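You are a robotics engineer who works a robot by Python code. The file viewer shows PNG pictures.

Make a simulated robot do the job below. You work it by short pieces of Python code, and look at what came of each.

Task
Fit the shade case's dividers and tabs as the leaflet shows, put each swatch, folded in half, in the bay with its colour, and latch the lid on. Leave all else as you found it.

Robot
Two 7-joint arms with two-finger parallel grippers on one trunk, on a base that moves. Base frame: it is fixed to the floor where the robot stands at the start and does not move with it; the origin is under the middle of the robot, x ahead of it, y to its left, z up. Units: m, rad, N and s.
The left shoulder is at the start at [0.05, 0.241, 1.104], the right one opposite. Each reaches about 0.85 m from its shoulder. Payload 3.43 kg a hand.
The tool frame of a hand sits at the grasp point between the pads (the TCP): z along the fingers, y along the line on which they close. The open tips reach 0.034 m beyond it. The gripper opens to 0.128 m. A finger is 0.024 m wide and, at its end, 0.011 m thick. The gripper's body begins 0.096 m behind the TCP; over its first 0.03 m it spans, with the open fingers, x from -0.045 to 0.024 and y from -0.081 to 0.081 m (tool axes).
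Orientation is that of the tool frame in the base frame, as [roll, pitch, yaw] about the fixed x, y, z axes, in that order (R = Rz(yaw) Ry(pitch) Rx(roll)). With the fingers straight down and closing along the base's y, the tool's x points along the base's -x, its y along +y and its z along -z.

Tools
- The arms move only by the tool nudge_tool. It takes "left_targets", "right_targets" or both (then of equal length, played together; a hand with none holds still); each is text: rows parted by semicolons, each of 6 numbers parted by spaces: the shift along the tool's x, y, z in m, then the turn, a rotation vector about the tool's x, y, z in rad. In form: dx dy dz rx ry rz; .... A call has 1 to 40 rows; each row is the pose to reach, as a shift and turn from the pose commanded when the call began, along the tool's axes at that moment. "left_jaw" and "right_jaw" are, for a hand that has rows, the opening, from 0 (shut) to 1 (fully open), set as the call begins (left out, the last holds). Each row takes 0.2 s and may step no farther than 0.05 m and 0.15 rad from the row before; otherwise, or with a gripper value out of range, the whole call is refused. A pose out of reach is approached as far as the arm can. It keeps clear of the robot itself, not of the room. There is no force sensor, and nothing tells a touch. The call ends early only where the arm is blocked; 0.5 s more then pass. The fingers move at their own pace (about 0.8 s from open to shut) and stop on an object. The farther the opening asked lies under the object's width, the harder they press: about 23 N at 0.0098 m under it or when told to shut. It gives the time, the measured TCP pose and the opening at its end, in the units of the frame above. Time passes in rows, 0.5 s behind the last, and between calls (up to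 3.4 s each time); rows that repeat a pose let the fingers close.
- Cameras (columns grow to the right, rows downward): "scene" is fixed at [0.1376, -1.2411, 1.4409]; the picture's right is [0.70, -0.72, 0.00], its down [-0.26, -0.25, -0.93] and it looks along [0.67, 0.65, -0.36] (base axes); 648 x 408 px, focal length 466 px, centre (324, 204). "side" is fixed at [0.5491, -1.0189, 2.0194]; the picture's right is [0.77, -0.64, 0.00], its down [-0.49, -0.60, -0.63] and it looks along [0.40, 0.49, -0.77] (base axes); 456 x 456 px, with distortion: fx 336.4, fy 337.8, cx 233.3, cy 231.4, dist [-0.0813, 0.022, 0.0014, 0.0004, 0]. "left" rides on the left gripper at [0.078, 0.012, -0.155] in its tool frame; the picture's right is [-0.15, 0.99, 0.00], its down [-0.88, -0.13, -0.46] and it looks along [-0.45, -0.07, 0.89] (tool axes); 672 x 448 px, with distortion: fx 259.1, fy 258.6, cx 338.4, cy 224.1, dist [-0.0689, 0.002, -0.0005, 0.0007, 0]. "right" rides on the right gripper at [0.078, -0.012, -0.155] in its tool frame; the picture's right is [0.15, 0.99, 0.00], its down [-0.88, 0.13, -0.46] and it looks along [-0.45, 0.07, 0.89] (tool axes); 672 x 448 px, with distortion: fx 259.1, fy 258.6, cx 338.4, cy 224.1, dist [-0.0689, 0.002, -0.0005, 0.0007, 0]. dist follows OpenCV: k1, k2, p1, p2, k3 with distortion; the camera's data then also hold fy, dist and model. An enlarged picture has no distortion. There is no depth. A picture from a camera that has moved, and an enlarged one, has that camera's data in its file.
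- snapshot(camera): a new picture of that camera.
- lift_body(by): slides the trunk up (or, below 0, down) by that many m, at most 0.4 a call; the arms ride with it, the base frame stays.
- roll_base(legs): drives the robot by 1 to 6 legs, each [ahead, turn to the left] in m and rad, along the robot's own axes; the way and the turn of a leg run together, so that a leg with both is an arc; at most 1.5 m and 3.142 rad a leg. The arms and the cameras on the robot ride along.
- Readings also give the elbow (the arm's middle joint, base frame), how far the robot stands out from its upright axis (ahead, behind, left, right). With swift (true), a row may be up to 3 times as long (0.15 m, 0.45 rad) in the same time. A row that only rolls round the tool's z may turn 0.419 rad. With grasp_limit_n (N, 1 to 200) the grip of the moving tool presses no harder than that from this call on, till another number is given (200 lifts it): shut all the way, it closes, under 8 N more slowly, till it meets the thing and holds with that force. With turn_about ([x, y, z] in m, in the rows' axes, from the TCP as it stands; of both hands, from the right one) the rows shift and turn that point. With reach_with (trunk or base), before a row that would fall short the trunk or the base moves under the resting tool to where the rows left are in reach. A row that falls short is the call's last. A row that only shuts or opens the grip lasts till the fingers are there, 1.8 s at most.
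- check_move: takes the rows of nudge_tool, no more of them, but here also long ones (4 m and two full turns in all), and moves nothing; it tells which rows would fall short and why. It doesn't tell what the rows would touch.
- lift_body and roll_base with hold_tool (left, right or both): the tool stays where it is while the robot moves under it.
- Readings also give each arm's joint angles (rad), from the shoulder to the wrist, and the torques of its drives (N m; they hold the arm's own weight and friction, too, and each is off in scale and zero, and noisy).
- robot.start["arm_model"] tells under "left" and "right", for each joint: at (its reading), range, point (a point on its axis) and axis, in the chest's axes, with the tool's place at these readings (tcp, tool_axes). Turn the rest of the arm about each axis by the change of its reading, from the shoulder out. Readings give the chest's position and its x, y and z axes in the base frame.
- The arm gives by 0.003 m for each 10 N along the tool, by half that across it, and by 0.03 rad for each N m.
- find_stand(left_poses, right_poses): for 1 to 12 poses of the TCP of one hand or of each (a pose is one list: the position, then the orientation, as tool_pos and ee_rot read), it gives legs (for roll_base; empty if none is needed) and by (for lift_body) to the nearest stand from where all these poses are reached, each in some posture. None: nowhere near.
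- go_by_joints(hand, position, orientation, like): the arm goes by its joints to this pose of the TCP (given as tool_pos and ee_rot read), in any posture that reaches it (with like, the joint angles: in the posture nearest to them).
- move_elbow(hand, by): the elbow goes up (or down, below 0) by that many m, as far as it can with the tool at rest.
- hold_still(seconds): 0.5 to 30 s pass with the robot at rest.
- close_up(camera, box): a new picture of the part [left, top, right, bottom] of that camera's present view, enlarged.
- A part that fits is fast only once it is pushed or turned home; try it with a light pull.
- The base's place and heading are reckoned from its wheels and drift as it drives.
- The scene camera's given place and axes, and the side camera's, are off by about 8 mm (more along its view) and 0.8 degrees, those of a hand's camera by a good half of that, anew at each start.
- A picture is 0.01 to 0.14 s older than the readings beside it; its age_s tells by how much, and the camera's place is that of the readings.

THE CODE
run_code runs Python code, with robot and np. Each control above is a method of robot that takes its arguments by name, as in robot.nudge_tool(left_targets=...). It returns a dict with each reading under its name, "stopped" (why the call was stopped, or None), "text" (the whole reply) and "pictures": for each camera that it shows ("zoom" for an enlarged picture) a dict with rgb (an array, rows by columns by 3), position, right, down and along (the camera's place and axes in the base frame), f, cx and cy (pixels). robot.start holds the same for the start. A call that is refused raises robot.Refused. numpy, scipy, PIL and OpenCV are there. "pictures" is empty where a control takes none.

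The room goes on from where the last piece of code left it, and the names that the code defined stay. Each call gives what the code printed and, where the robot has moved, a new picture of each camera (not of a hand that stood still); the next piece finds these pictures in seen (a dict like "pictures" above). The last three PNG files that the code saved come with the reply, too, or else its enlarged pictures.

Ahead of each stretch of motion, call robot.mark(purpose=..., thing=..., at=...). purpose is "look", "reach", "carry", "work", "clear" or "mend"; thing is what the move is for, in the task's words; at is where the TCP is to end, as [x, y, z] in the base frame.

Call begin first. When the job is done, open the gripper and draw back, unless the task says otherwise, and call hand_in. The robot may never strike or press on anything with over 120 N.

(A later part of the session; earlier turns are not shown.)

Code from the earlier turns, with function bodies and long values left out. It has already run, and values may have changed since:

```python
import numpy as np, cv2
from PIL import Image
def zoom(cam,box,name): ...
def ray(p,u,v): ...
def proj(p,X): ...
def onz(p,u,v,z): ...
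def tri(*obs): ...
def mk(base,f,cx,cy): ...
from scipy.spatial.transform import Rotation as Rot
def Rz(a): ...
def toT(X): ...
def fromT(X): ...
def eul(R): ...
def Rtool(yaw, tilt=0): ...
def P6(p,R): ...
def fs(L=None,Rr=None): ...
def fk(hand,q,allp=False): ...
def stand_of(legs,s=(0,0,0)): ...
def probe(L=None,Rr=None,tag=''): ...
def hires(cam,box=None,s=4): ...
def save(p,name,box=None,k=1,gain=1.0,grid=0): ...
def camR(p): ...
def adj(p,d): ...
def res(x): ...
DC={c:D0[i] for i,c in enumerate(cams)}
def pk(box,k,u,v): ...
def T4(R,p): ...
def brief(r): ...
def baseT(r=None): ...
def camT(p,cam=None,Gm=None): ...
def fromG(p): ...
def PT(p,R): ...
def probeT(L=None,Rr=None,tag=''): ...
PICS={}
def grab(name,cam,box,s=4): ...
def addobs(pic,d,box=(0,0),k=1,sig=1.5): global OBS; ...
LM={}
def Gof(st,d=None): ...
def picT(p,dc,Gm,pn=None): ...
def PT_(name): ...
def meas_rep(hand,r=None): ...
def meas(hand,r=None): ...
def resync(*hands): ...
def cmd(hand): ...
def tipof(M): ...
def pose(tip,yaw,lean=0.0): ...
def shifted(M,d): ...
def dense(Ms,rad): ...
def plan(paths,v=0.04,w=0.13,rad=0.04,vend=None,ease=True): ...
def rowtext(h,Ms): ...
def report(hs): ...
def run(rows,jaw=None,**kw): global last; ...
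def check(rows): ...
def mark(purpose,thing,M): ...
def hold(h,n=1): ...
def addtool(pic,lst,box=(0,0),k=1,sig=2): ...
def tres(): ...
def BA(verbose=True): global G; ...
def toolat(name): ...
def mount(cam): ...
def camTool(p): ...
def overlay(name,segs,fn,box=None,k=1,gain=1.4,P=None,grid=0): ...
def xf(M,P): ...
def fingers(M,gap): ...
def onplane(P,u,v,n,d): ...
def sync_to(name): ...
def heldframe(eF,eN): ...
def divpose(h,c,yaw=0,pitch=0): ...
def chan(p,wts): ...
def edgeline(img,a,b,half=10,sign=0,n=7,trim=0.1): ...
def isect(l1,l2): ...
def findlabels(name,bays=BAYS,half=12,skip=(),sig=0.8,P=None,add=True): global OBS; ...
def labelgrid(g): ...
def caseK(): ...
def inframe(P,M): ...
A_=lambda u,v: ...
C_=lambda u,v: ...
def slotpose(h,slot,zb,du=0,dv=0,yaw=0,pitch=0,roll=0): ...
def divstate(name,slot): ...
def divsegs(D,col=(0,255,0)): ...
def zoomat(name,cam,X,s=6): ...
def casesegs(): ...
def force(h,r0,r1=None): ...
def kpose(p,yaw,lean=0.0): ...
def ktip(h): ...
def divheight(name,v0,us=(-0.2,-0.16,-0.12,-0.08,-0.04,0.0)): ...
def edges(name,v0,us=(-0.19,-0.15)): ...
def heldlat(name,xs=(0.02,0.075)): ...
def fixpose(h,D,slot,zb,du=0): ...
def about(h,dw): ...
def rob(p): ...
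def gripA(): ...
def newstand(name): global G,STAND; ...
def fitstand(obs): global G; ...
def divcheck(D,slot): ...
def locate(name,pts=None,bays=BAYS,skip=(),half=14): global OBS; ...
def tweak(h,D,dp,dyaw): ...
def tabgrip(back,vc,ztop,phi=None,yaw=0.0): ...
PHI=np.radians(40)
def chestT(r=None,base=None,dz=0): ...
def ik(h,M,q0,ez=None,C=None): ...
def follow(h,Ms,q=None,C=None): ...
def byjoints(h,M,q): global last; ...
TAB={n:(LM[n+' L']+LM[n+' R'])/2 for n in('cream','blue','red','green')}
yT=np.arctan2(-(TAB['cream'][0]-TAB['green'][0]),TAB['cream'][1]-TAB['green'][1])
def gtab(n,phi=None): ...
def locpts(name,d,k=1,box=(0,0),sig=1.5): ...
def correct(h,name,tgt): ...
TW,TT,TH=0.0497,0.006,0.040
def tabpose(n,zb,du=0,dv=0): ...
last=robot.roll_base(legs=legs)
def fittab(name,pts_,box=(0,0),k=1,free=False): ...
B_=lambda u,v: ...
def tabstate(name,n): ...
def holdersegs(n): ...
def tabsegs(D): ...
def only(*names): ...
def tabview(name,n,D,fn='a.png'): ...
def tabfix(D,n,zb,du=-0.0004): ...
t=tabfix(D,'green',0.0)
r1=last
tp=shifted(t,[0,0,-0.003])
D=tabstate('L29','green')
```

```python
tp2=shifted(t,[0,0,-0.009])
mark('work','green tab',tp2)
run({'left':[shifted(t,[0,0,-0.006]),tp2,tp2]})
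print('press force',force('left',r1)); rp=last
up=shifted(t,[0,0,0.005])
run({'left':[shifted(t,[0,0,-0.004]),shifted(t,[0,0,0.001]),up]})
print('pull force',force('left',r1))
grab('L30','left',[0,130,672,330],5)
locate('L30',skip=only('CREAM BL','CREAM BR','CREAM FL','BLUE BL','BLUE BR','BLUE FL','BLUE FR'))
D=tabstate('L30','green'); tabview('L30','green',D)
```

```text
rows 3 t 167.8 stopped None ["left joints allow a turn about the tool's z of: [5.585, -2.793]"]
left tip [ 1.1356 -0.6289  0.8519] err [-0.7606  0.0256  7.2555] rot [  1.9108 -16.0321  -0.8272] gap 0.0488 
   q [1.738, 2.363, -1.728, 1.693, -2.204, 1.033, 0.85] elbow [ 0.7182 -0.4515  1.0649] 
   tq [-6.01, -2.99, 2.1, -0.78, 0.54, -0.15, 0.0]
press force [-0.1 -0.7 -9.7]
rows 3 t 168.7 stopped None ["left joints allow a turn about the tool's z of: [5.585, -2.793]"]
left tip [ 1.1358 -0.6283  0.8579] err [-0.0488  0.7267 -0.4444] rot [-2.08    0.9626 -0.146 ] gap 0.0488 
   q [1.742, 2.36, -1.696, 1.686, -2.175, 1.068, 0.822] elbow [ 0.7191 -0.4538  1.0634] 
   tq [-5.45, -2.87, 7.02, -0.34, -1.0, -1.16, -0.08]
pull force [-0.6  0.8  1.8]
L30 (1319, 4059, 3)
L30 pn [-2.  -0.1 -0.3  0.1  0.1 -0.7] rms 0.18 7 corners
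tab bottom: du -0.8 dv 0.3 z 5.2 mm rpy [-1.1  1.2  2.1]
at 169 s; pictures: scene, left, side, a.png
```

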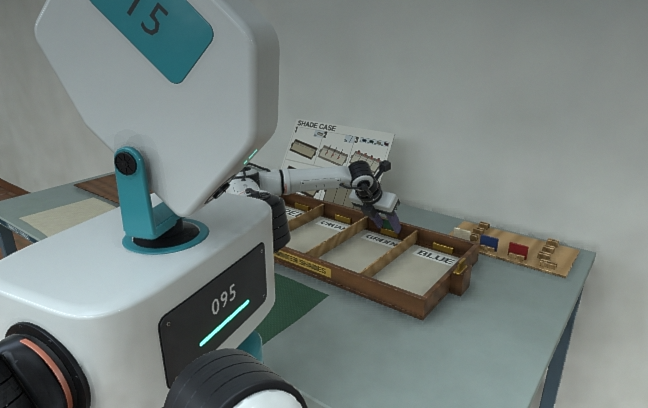

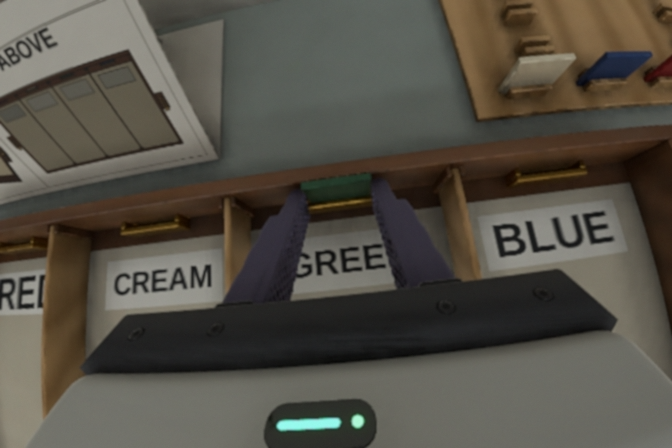

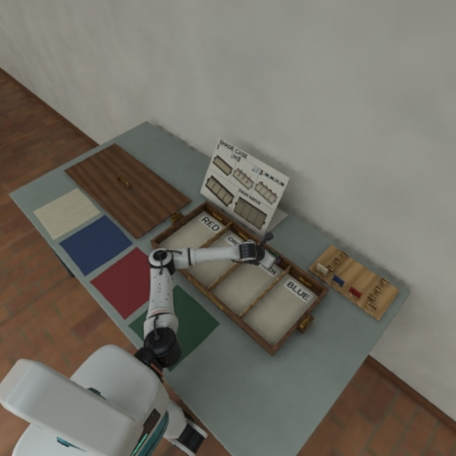

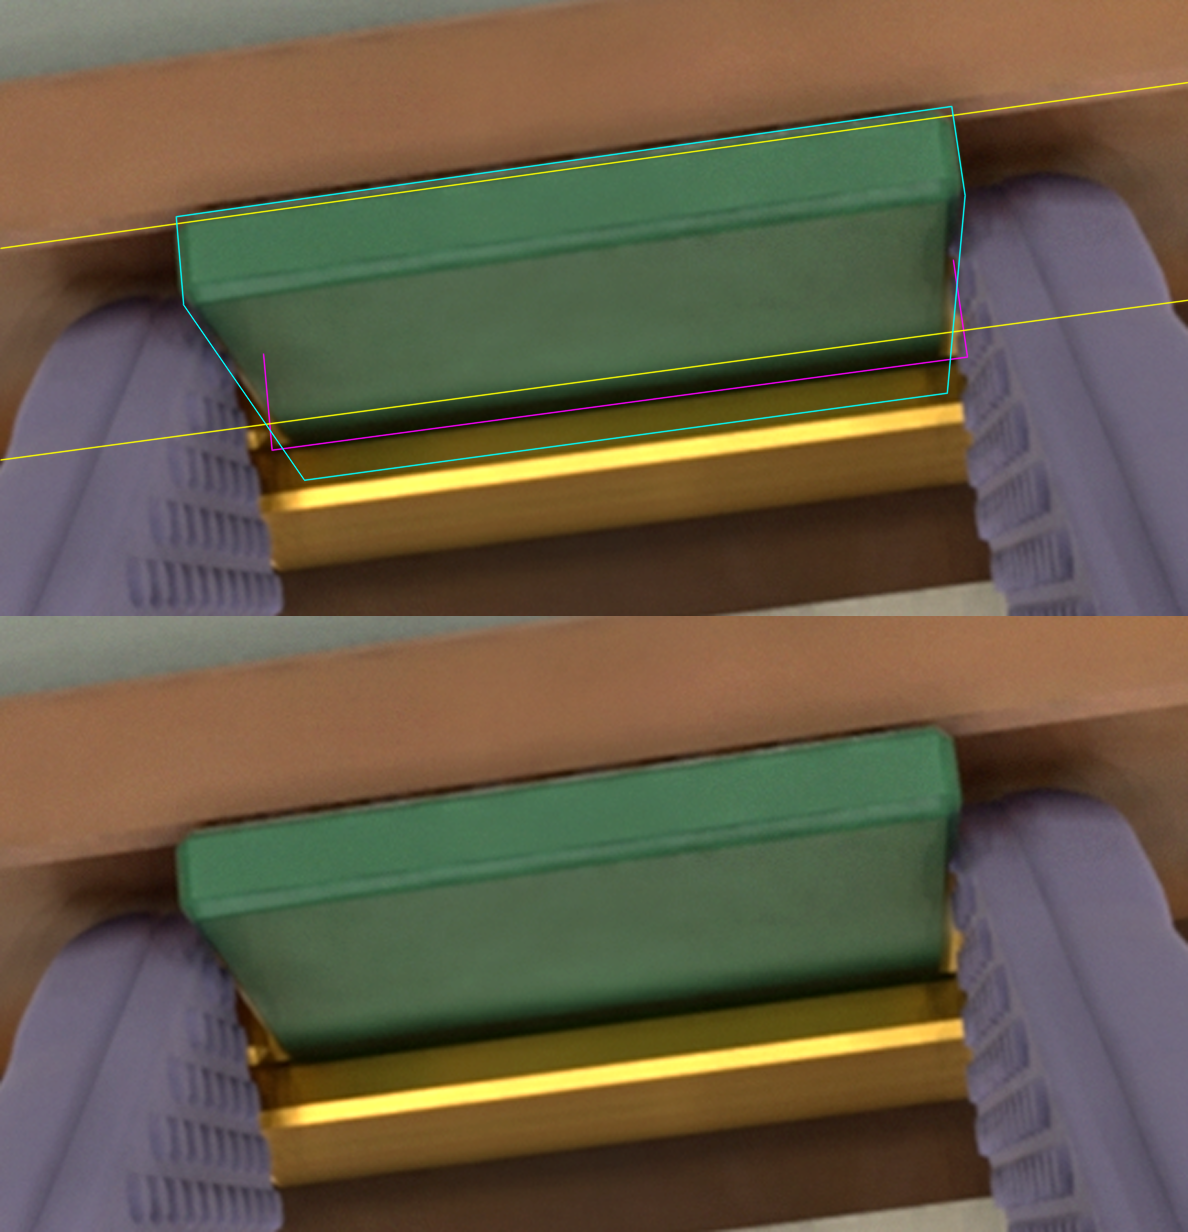

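```python
def tabgrip(back,vc,ztop,phi=None,yaw=0.0):
    """tool pose for a tab whose back face is at u=back"""
    phi=phi or PHI;corner=np.array([back-0.001,vc,ztop-0.008])
    return pose(corner-Rz(yaw)@np.array([0.012*np.cos(phi),0,0.012*np.sin(phi)]),np.pi+yaw,phi)
tp=shifted(t,[0,0,-0.003])
g=gtab('blue')
c0=shifted(t,[0,0,-0.001])
way=[shifted(c0,[-0.004,0,0.06]),shifted(g,[-0.012,0.03,0.075]),shifted(g,[-0.003,0,0.03])]
CM=cmd('left')
for M,(q,e,er) in zip(way,follow('left',way)): print(np.round(q,2),np.round(e,3),round(er,2))
print(TAB, PHI)
mark('work','green tab',tp)
run({'left':[shifted(t,[0,0,0.001]),tp]})
mark('clear','green tab',way[0])
run({'left':[c0]},jaw=0.064)
mark('reach','blue tab',way[-1])
run(plan({'left':way},v=[0.025,0.04,0.03],rad=0.03))
grab('L31','left',[60,70,460,280],5)
segs=[]
for n in ['cream','blue','red']:
    segs+= [([LM[n+' L']],(255,0,0)),([LM[n+' R']],(255,0,0))]
for n in ['rack BL','rack BR','hold2 back L','hold2 back R']: segs.append(([LM[n]],(0,255,255)))
overlay('L31',segs,'a.png',k=0.7,gain=1.8)
```

```text
[ 1.69  2.36 -1.53  1.72 -2.1   1.19  0.78] [ 0.722 -0.45   1.08 ] 0.0
[ 1.66  1.61 -1.55  1.17 -2.19  1.25  0.98] [ 0.842 -0.641  1.105] 0.0
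[ 1.57  1.5  -1.62  1.04 -2.14  1.12  1.05] [ 0.847 -0.673  1.103] 0.0
{'cream': array([ 1.2321, -0.8139,  0.8685]), 'blue': array([ 1.2324, -0.8938,  0.8683]), 'red': array([ 1.2327, -0.9737,  0.8684]), 'green': array([ 1.2332, -1.0535,  0.8682])} 0.6981317007977318
rows 2 t 169.3 stopped None ["left joints allow a turn about the tool's z of: [5.585, -2.793]"]
left tip [ 1.1353 -0.6286  0.8517] err [-0.7157  0.3222  1.2555] rot [-0.3871 -3.0333  0.2452] gap 0.0488 
   q [1.745, 2.361, -1.719, 1.686, -2.192, 1.051, 0.834] elbow [ 0.7218 -0.45    1.0622] 
   tq [-5.27, -3.52, 5.23, -0.97, -0.62, -1.07, 0.02]
rows 1 t 170.1 stopped None ["left joints allow a turn about the tool's z of: [5.585, -2.793]"]
left tip [ 1.1358 -0.6287  0.8519] err [-0.2214  0.2475 -0.5444] rot [-0.3871 -3.0333  0.2452] gap 0.0639 
   q [1.744, 2.36, -1.716, 1.684, -2.189, 1.052, 0.833] elbow [ 0.7202 -0.451   1.0653] 
   tq [-5.62, -4.33, 6.49, -0.64, -0.77, -1.06, -0.02]
rows 13 t 173.0 stopped None ["left joints allow a turn about the tool's z of: [4.014, -1.92]"]
left tip [ 1.2238 -0.8935  0.8835] err [0.645  0.2933 0.9756] rot [ 3.5624  2.9794 -0.5637] gap 0.0639 
   q [1.559, 1.501, -1.602, 1.026, -2.135, 1.124, 1.035] elbow [ 0.8434 -0.6774  1.1   ] 
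   tq [4.29, -0.96, 4.57, -1.48, -0.47, -0.69, 0.03]
L31 (1230, 2248, 3)
at 173 s; pictures: scene, left, side, a.png
```

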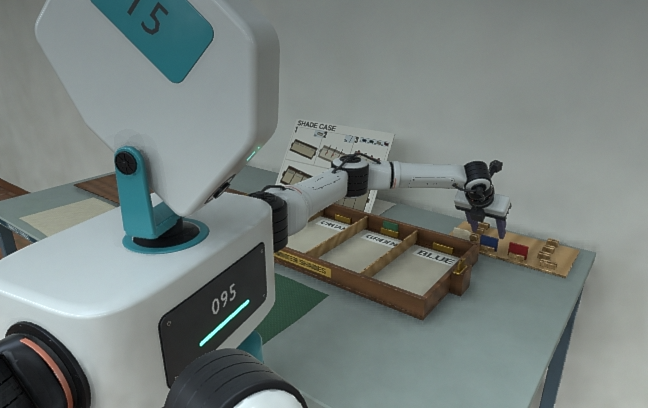

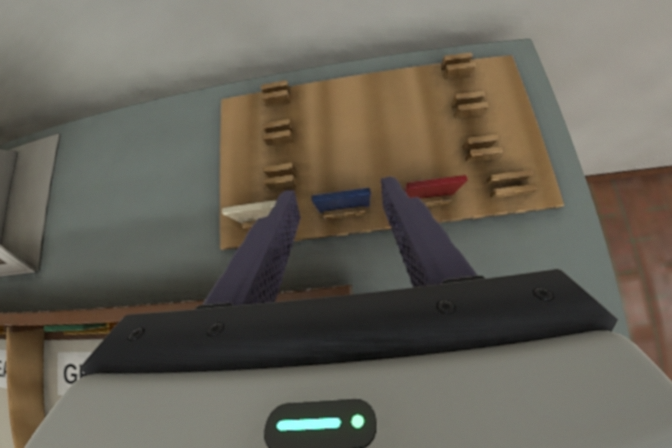

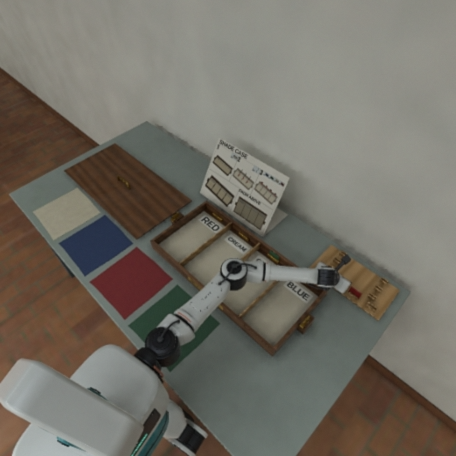

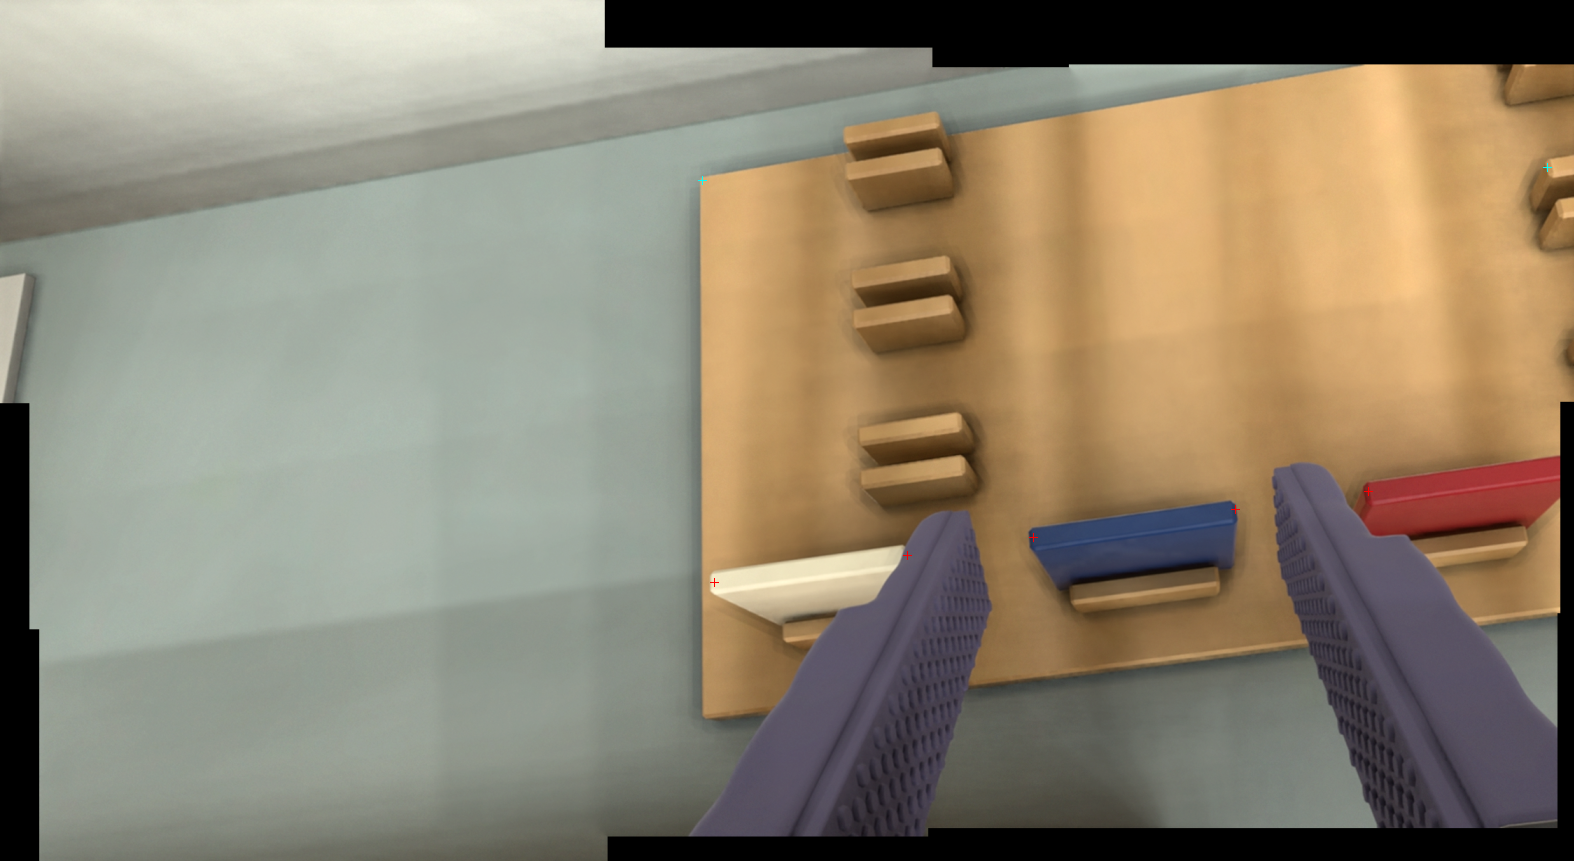

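```python
locpts('L31',{'cream L':(711,582),'blue L':(1030,538),'blue R':(1237,511),'red L':(1365,493),'rack BL':(701,177)},k=0.7)
g=gtab('blue'); gc=correct('left','L31',g)
print(np.round(1000*(gc[:3,3]-g[:3,3]),1), np.round(1000*Rot.from_matrix(gc[:3,:3]@g[:3,:3].T).as_rotvec(),1))
gc=T4(g[:3,:3],g[:3,3]+ (tipof(gc)-tipof(g))*0.6)
mark('reach','blue tab',gc)
run(plan({'left':[gc]},v=0.014))
run(hold('left'),jaw=0.0)
grab('L32','left',[280,150,400,230],6)
HELDT=np.linalg.inv(g)@T4(Rz(yT),TAB['blue']+[0.004,0,-TH+0.001])
q_=adj(camTool(PICS['L32']),DC['left'])
def tabseg_tool(H):
    w=TW/2;return [(xf(H,[[-TT,w,TH],[-TT,w,0],[-TT,-w,0],[-TT,-w,TH],[0,-w,TH],[0,w,TH],[-TT,w,TH]]),(0,255,255))]
a_=overlay('L32',tabseg_tool(HELDT),None,k=1.5,gain=2.2,P=q_);b_=overlay('L32',[],None,k=1.5,gain=2.2,P=q_)
Image.fromarray(np.vstack([a_,b_])).save('a.png');print(a_.shape)
```

```text
L31 pn [ 0.3 -0.5 -0.2 -0.7  0.9  2.2] rms 0.89
[-0.3 -0.  -2. ] [-2.3 -4.1  0.1]
rows 5 t 174.5 stopped None ["left joints allow a turn about the tool's z of: [4.014, -1.92]"]
left tip [ 1.2275 -0.8935  0.8513] err [ 1.4063  0.3872 -0.107 ] rot [ 2.0284  2.9751 -1.847 ] gap 0.0639 
   q [1.48, 1.482, -1.639, 0.991, -2.098, 1.03, 1.079] elbow [ 0.8491 -0.6801  1.1004] 
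   tq [5.34, 0.68, 4.63, -1.4, -0.52, -0.54, -0.04]
rows 1 t 175.7 stopped None ["left joints allow a turn about the tool's z of: [4.014, -1.92]"]
left tip [ 1.2274 -0.8936  0.8514] err [ 1.2925  0.3033 -0.007 ] rot [ 2.0284  2.9751 -1.847 ] gap 0.049 
   q [1.48, 1.482, -1.639, 0.991, -2.098, 1.03, 1.079] elbow [ 0.8491 -0.6801  1.1004] 
   tq [5.18, 0.64, 4.82, -1.62, -0.51, -0.58, 0.0]
L32 (485, 728, 3)
(728, 1092, 3)
at 176 s; pictures: scene, left, side, a.png
```

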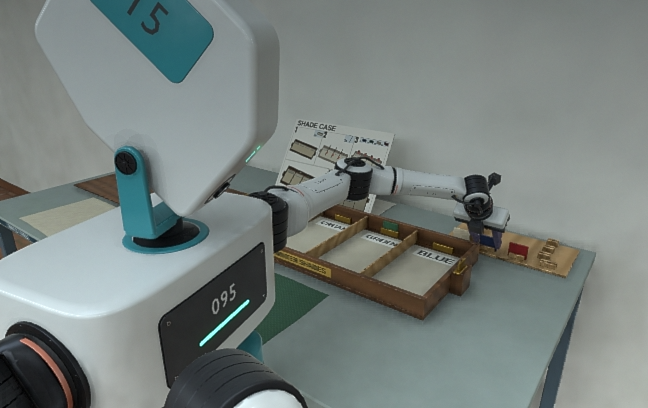

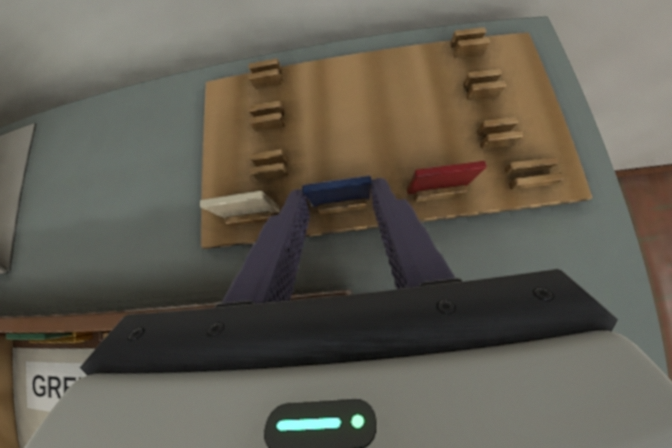

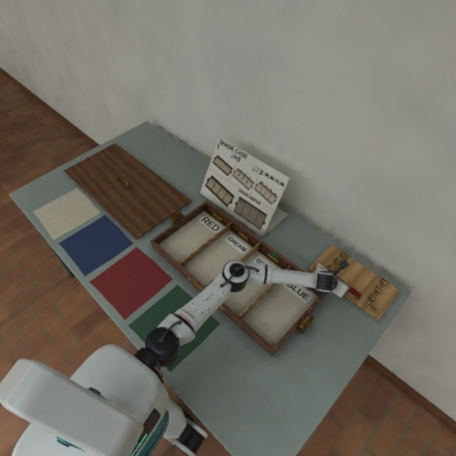

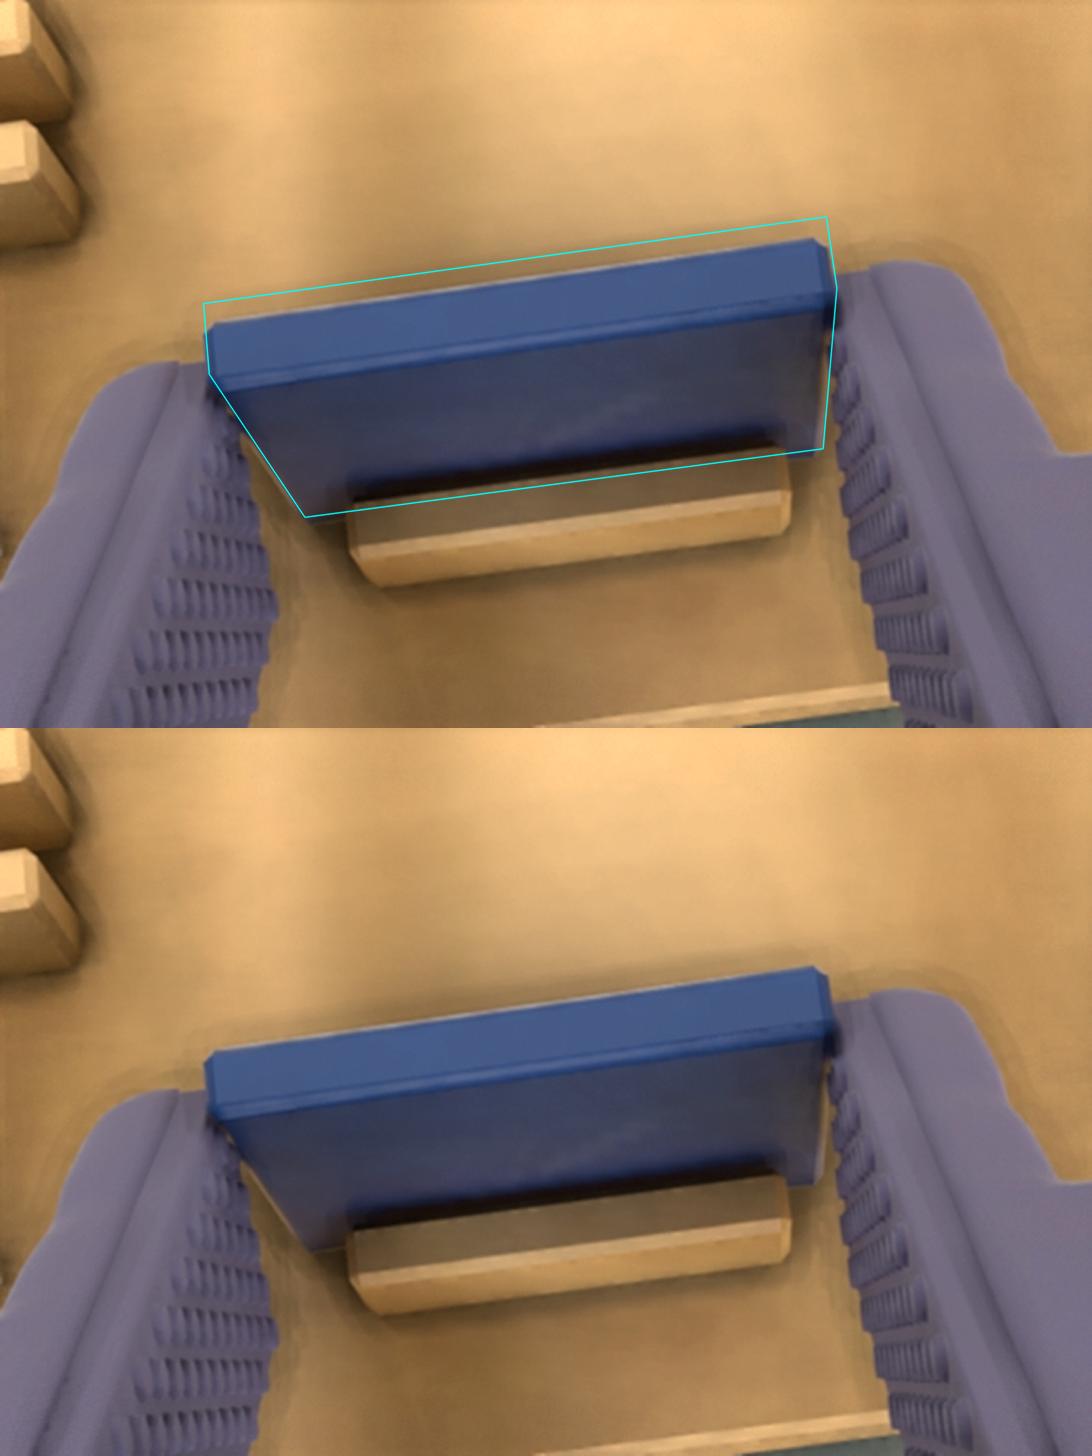

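```python
HELDT=fittab('L32',[(214,324),(816,239),(224,391),(822,308),(313,522),(815,456)],k=1.5)
c0=cmd('left')
way=[shifted(c0,[0,0,0.025]),shifted(c0,[-0.005,0,0.075]),tabpose('blue',0.07,-0.006),tabpose('blue',0.024,-0.003)]
for M,(q,e,er) in zip(way,follow('left',way)): print(np.round(tipof(M),3),np.round(q,2),np.round(e,3),round(er,2))
mark('carry','blue tab',way[-1])
run(plan({'left':way},v=[0.012,0.025,0.035,0.02],rad=0.025))
grab('L33','left',[0,130,672,330],5)
save(PICS['L33'],'b.png',k=0.4,gain=1.6)
```

```text
tab [-1.2  0.1  0.1 -4.8 -8.7  0.5  6.  40. ] res [ 0.9 -1.2 -0.9 -0.6 -0.2  0.9  0.3  0.8  0.2  0.3 -0.3 -0.2]
[ 1.226 -0.894  0.876] [ 1.53  1.5  -1.6   1.02 -2.13  1.1   1.05] [ 0.847 -0.676  1.102] 0.0
[ 1.221 -0.894  0.926] [ 1.63  1.51 -1.53  1.05 -2.18  1.24  0.98] [ 0.847 -0.673  1.107] 0.0
[ 1.131 -0.799  0.926] [ 1.63  1.95 -1.51  1.69 -2.2   1.38  1.13] [ 0.807 -0.544  1.099] 0.0
[ 1.134 -0.799  0.88 ] [ 1.61  1.95 -1.64  1.68 -2.23  1.25  1.21] [ 0.806 -0.543  1.099] 0.0
rows 12 t 178.6 stopped None ["left joints allow a turn about the tool's z of: [4.363, -1.92]"]
left tip [ 1.1351 -0.7974  0.8803] err [1.2449 1.2676 0.2997] rot [-2.0013  1.2382  0.3188] gap 0.049 
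   q [1.632, 1.948, -1.653, 1.669, -2.231, 1.253, 1.197] elbow [ 0.8051 -0.544   1.0965] 
   tq [-0.68, -1.28, 6.17, -0.7, -0.67, -0.6, 0.01]
L33 (1319, 4059, 3)
at 179 s; pictures: scene, left, side, b.png
```

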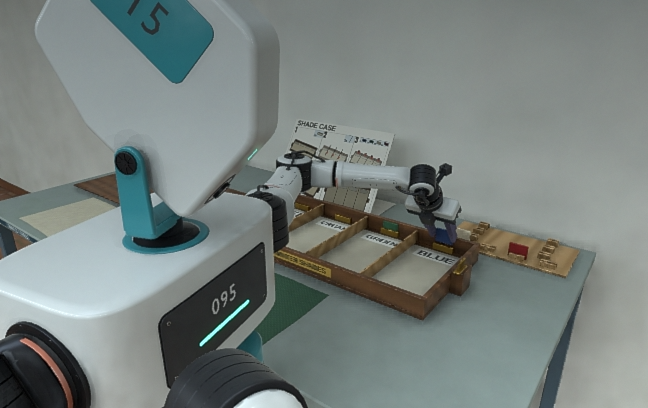

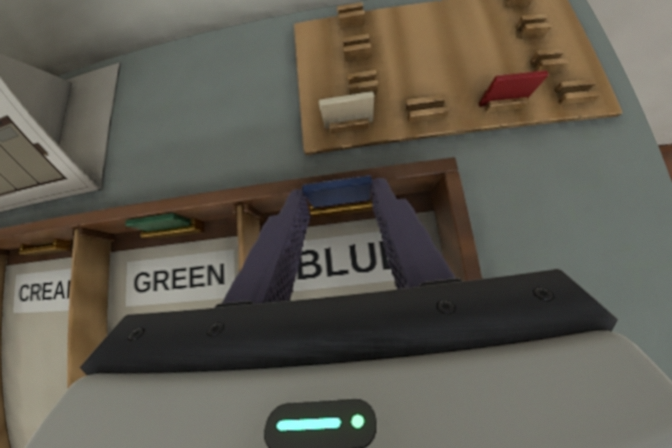

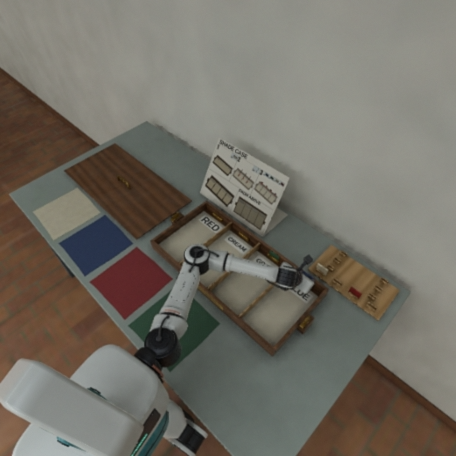

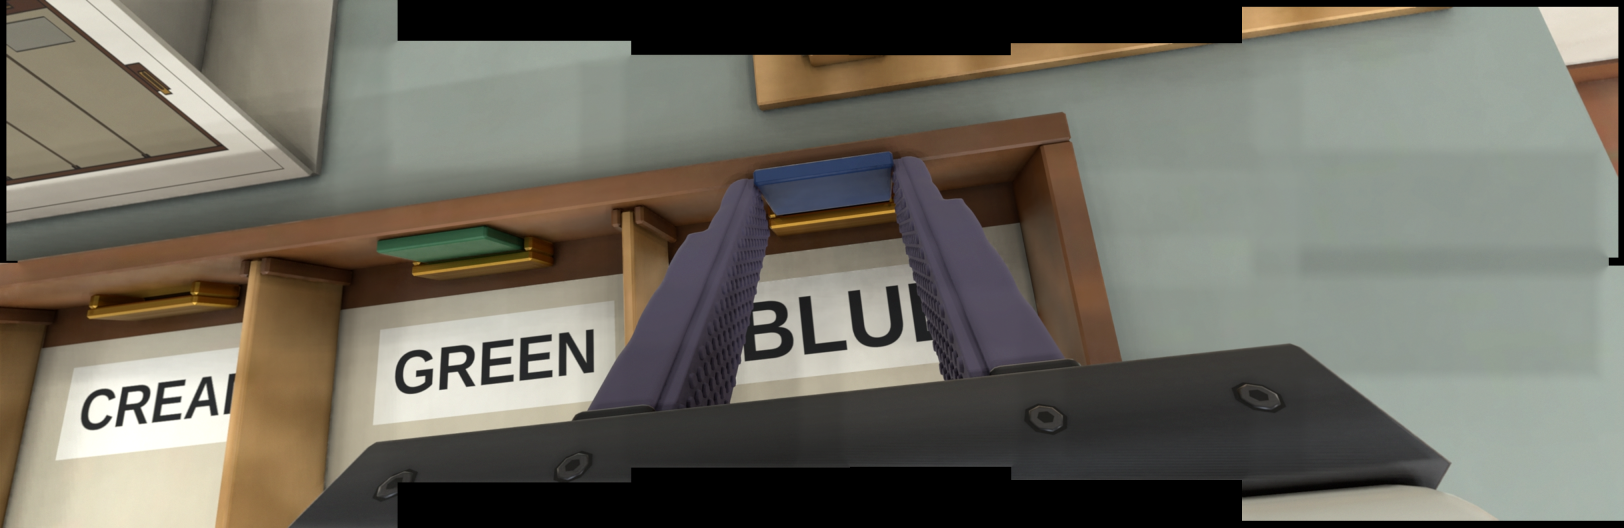

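```python
locate('L33',skip=only('CREAM BL','CREAM FL','GREEN BL','GREEN BR','GREEN FL'))
D=tabstate('L33','blue'); tabview('L33','blue',D)
```

```text
L33 pn [-0.1  0.5 -0.2 -0.1 -0.  -0.1] rms 0.26 5 corners
tab bottom: du -3.0 dv -0.1 z 24.0 mm rpy [-2.8  1.1 -0.7]
at 179 s; pictures: a.png
```

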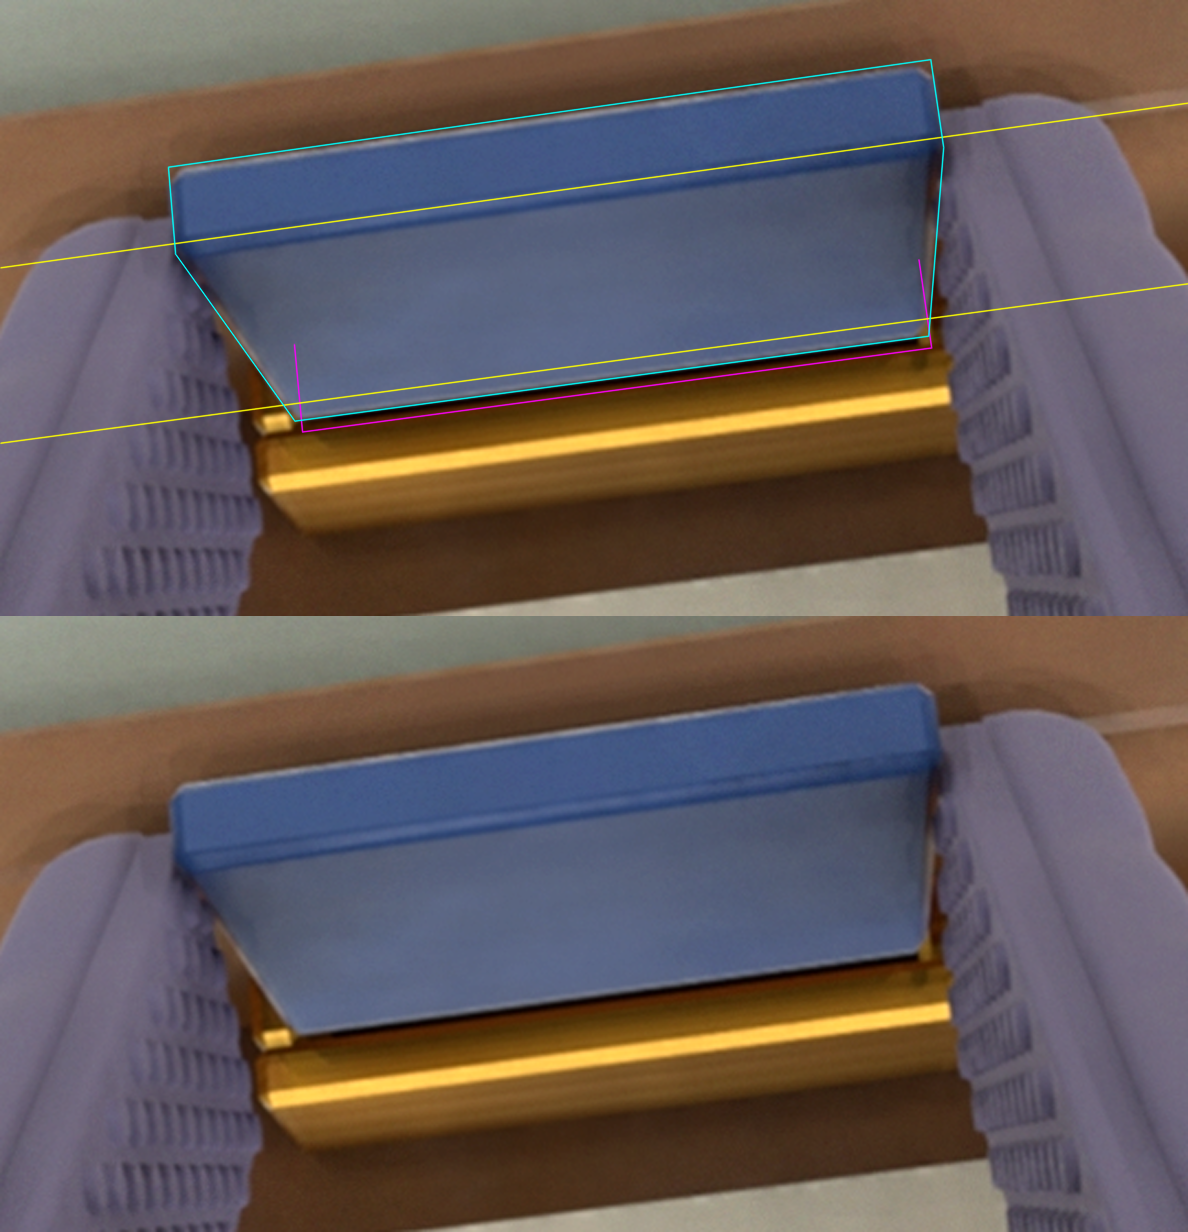

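```python
t=tabfix(D,'blue',0.0);r1=last
mark('carry','blue tab',t)
run({'left':[shifted(t,[0,0,z]) for z in(0.021,0.018,0.014,0.010,0.007)]})
print('force',force('left',r1))
grab('L34','left',[0,130,672,330],5)
locate('L34',skip=only('CREAM BL','GREEN BL','GREEN BR','GREEN FL'))
D=tabstate('L34','blue'); tabview('L34','blue',D)
```

```text
rows 5 t 179.8 stopped None ["left joints allow a turn about the tool's z of: [4.363, -1.92]"]
left tip [ 1.1368 -0.7994  0.8624] err [ 0.2401 -0.7924 -0.6816] rot [-4.3117 -0.7642 -1.5924] gap 0.049 
   q [1.614, 1.939, -1.696, 1.655, -2.239, 1.201, 1.23] elbow [ 0.8068 -0.5483  1.0961] 
   tq [-0.6, -0.81, 6.27, -1.43, -0.79, -0.4, -0.04]
force [0.3 0.9 0.3]
L34 (1319, 4059, 3)
L34 pn [-0.5 -0.2 -1.2  0.6 -0.3 -0.5] rms 0.28 4 corners
tab bottom: du -0.8 dv -0.4 z 7.2 mm rpy [-3.6  0.5 -0.6]
at 180 s; pictures: scene, left, side, a.png
```

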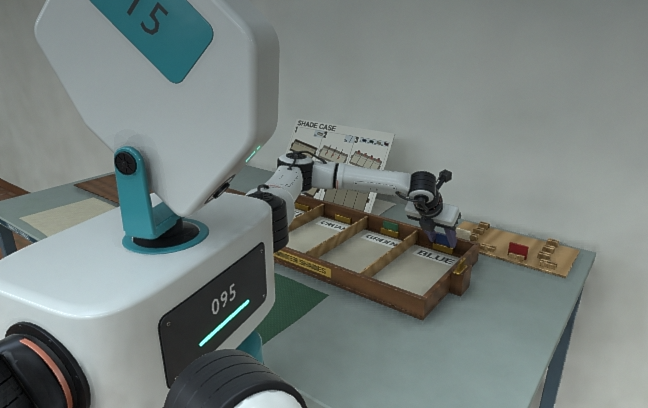

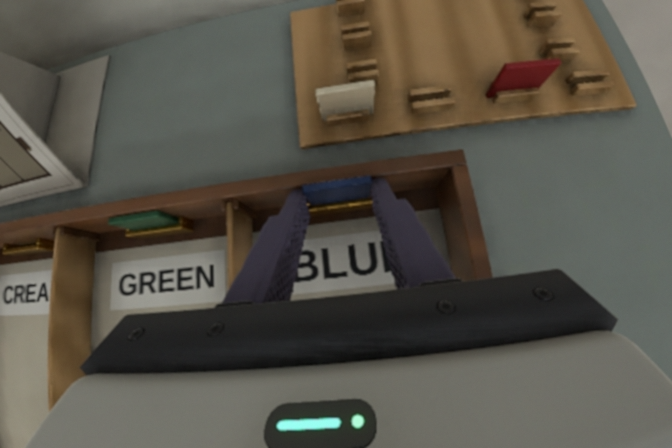

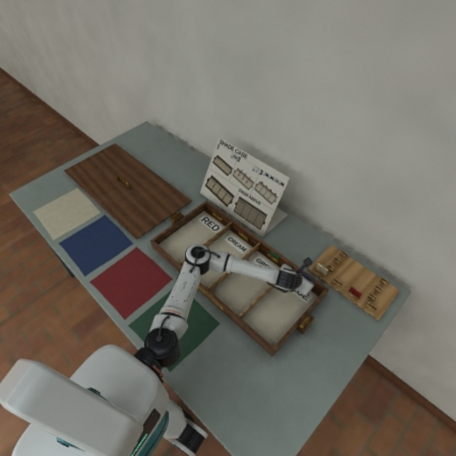

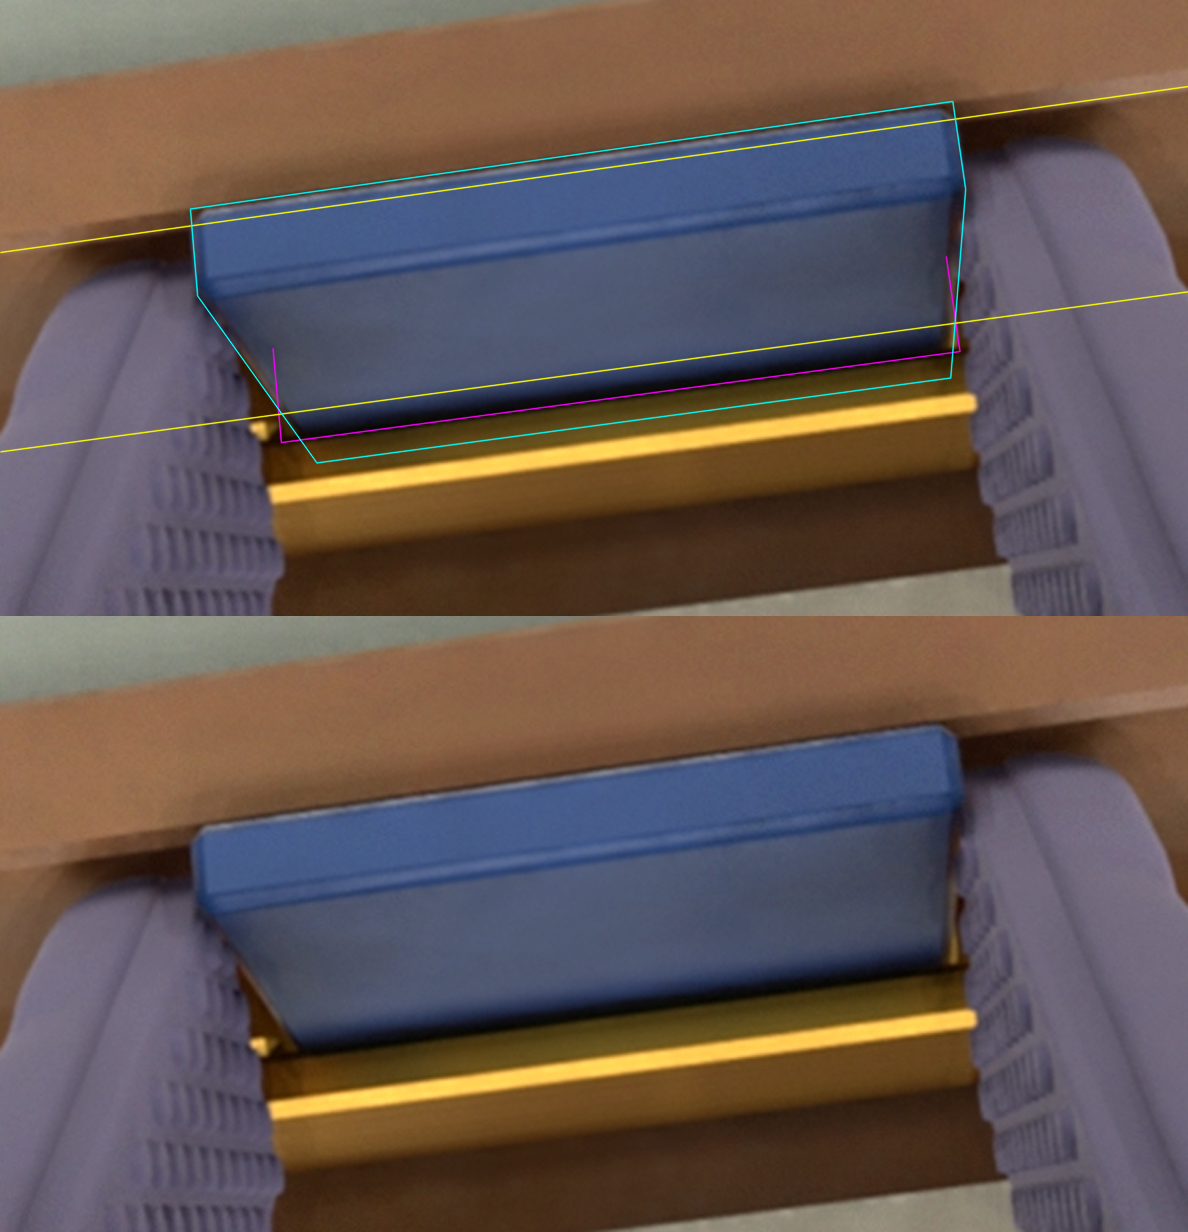

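```python
mark('work','blue tab',t)
run({'left':[shifted(t,[0,0,z]) for z in(0.003,-0.002,-0.007,-0.011)]})
print('press force',force('left',r1))
grab('L35','left',[0,130,672,330],5)
locate('L35',skip=only('CREAM BL','GREEN BL','GREEN BR','GREEN FL'))
D=tabstate('L35','blue'); tabview('L35','blue',D)
run({'left':[shifted(t,[0,0,z]) for z in(-0.005,0.0,0.003)]})
print('pull force',force('left',r1))
```

```text
rows 4 t 181.0 stopped None ["left joints allow a turn about the tool's z of: [4.363, -2.269]"]
left tip [ 1.1366 -0.7993  0.8546] err [-0.4508 -0.6875  9.1183] rot [ -5.1471 -21.7676  -1.4025] gap 0.049 
   q [1.663, 1.943, -1.775, 1.66, -2.29, 1.173, 1.265] elbow [ 0.8047 -0.5445  1.0947] 
   tq [-3.71, -2.04, 0.26, -1.75, 1.35, -0.1, 0.01]
press force [  3.2  -1.3 -16.1]
L35 (1319, 4059, 3)
L35 pn [-0.8  1.7 -1.9 -6.8 -0.1  0.1] rms 1.21 3 corners
tab bottom: du 0.4 dv 3.3 z -1.9 mm rpy [-11.3 -22.2   1.6]
rows 3 t 182.0 stopped None ["left joints allow a turn about the tool's z of: [4.363, -1.92]"]
left tip [ 1.1363 -0.7977  0.8592] err [-0.1137  0.8794  0.2184] rot [-3.5504  3.2366 -0.9487] gap 0.049 
   q [1.663, 1.943, -1.745, 1.653, -2.257, 1.197, 1.23] elbow [ 0.8047 -0.5445  1.0947] 
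   tq [-0.57, -1.27, 6.46, -1.29, -0.84, -0.39, -0.11]
pull force [-0.1  0.8  0.9]
at 182 s; pictures: scene, left, side, a.png
```

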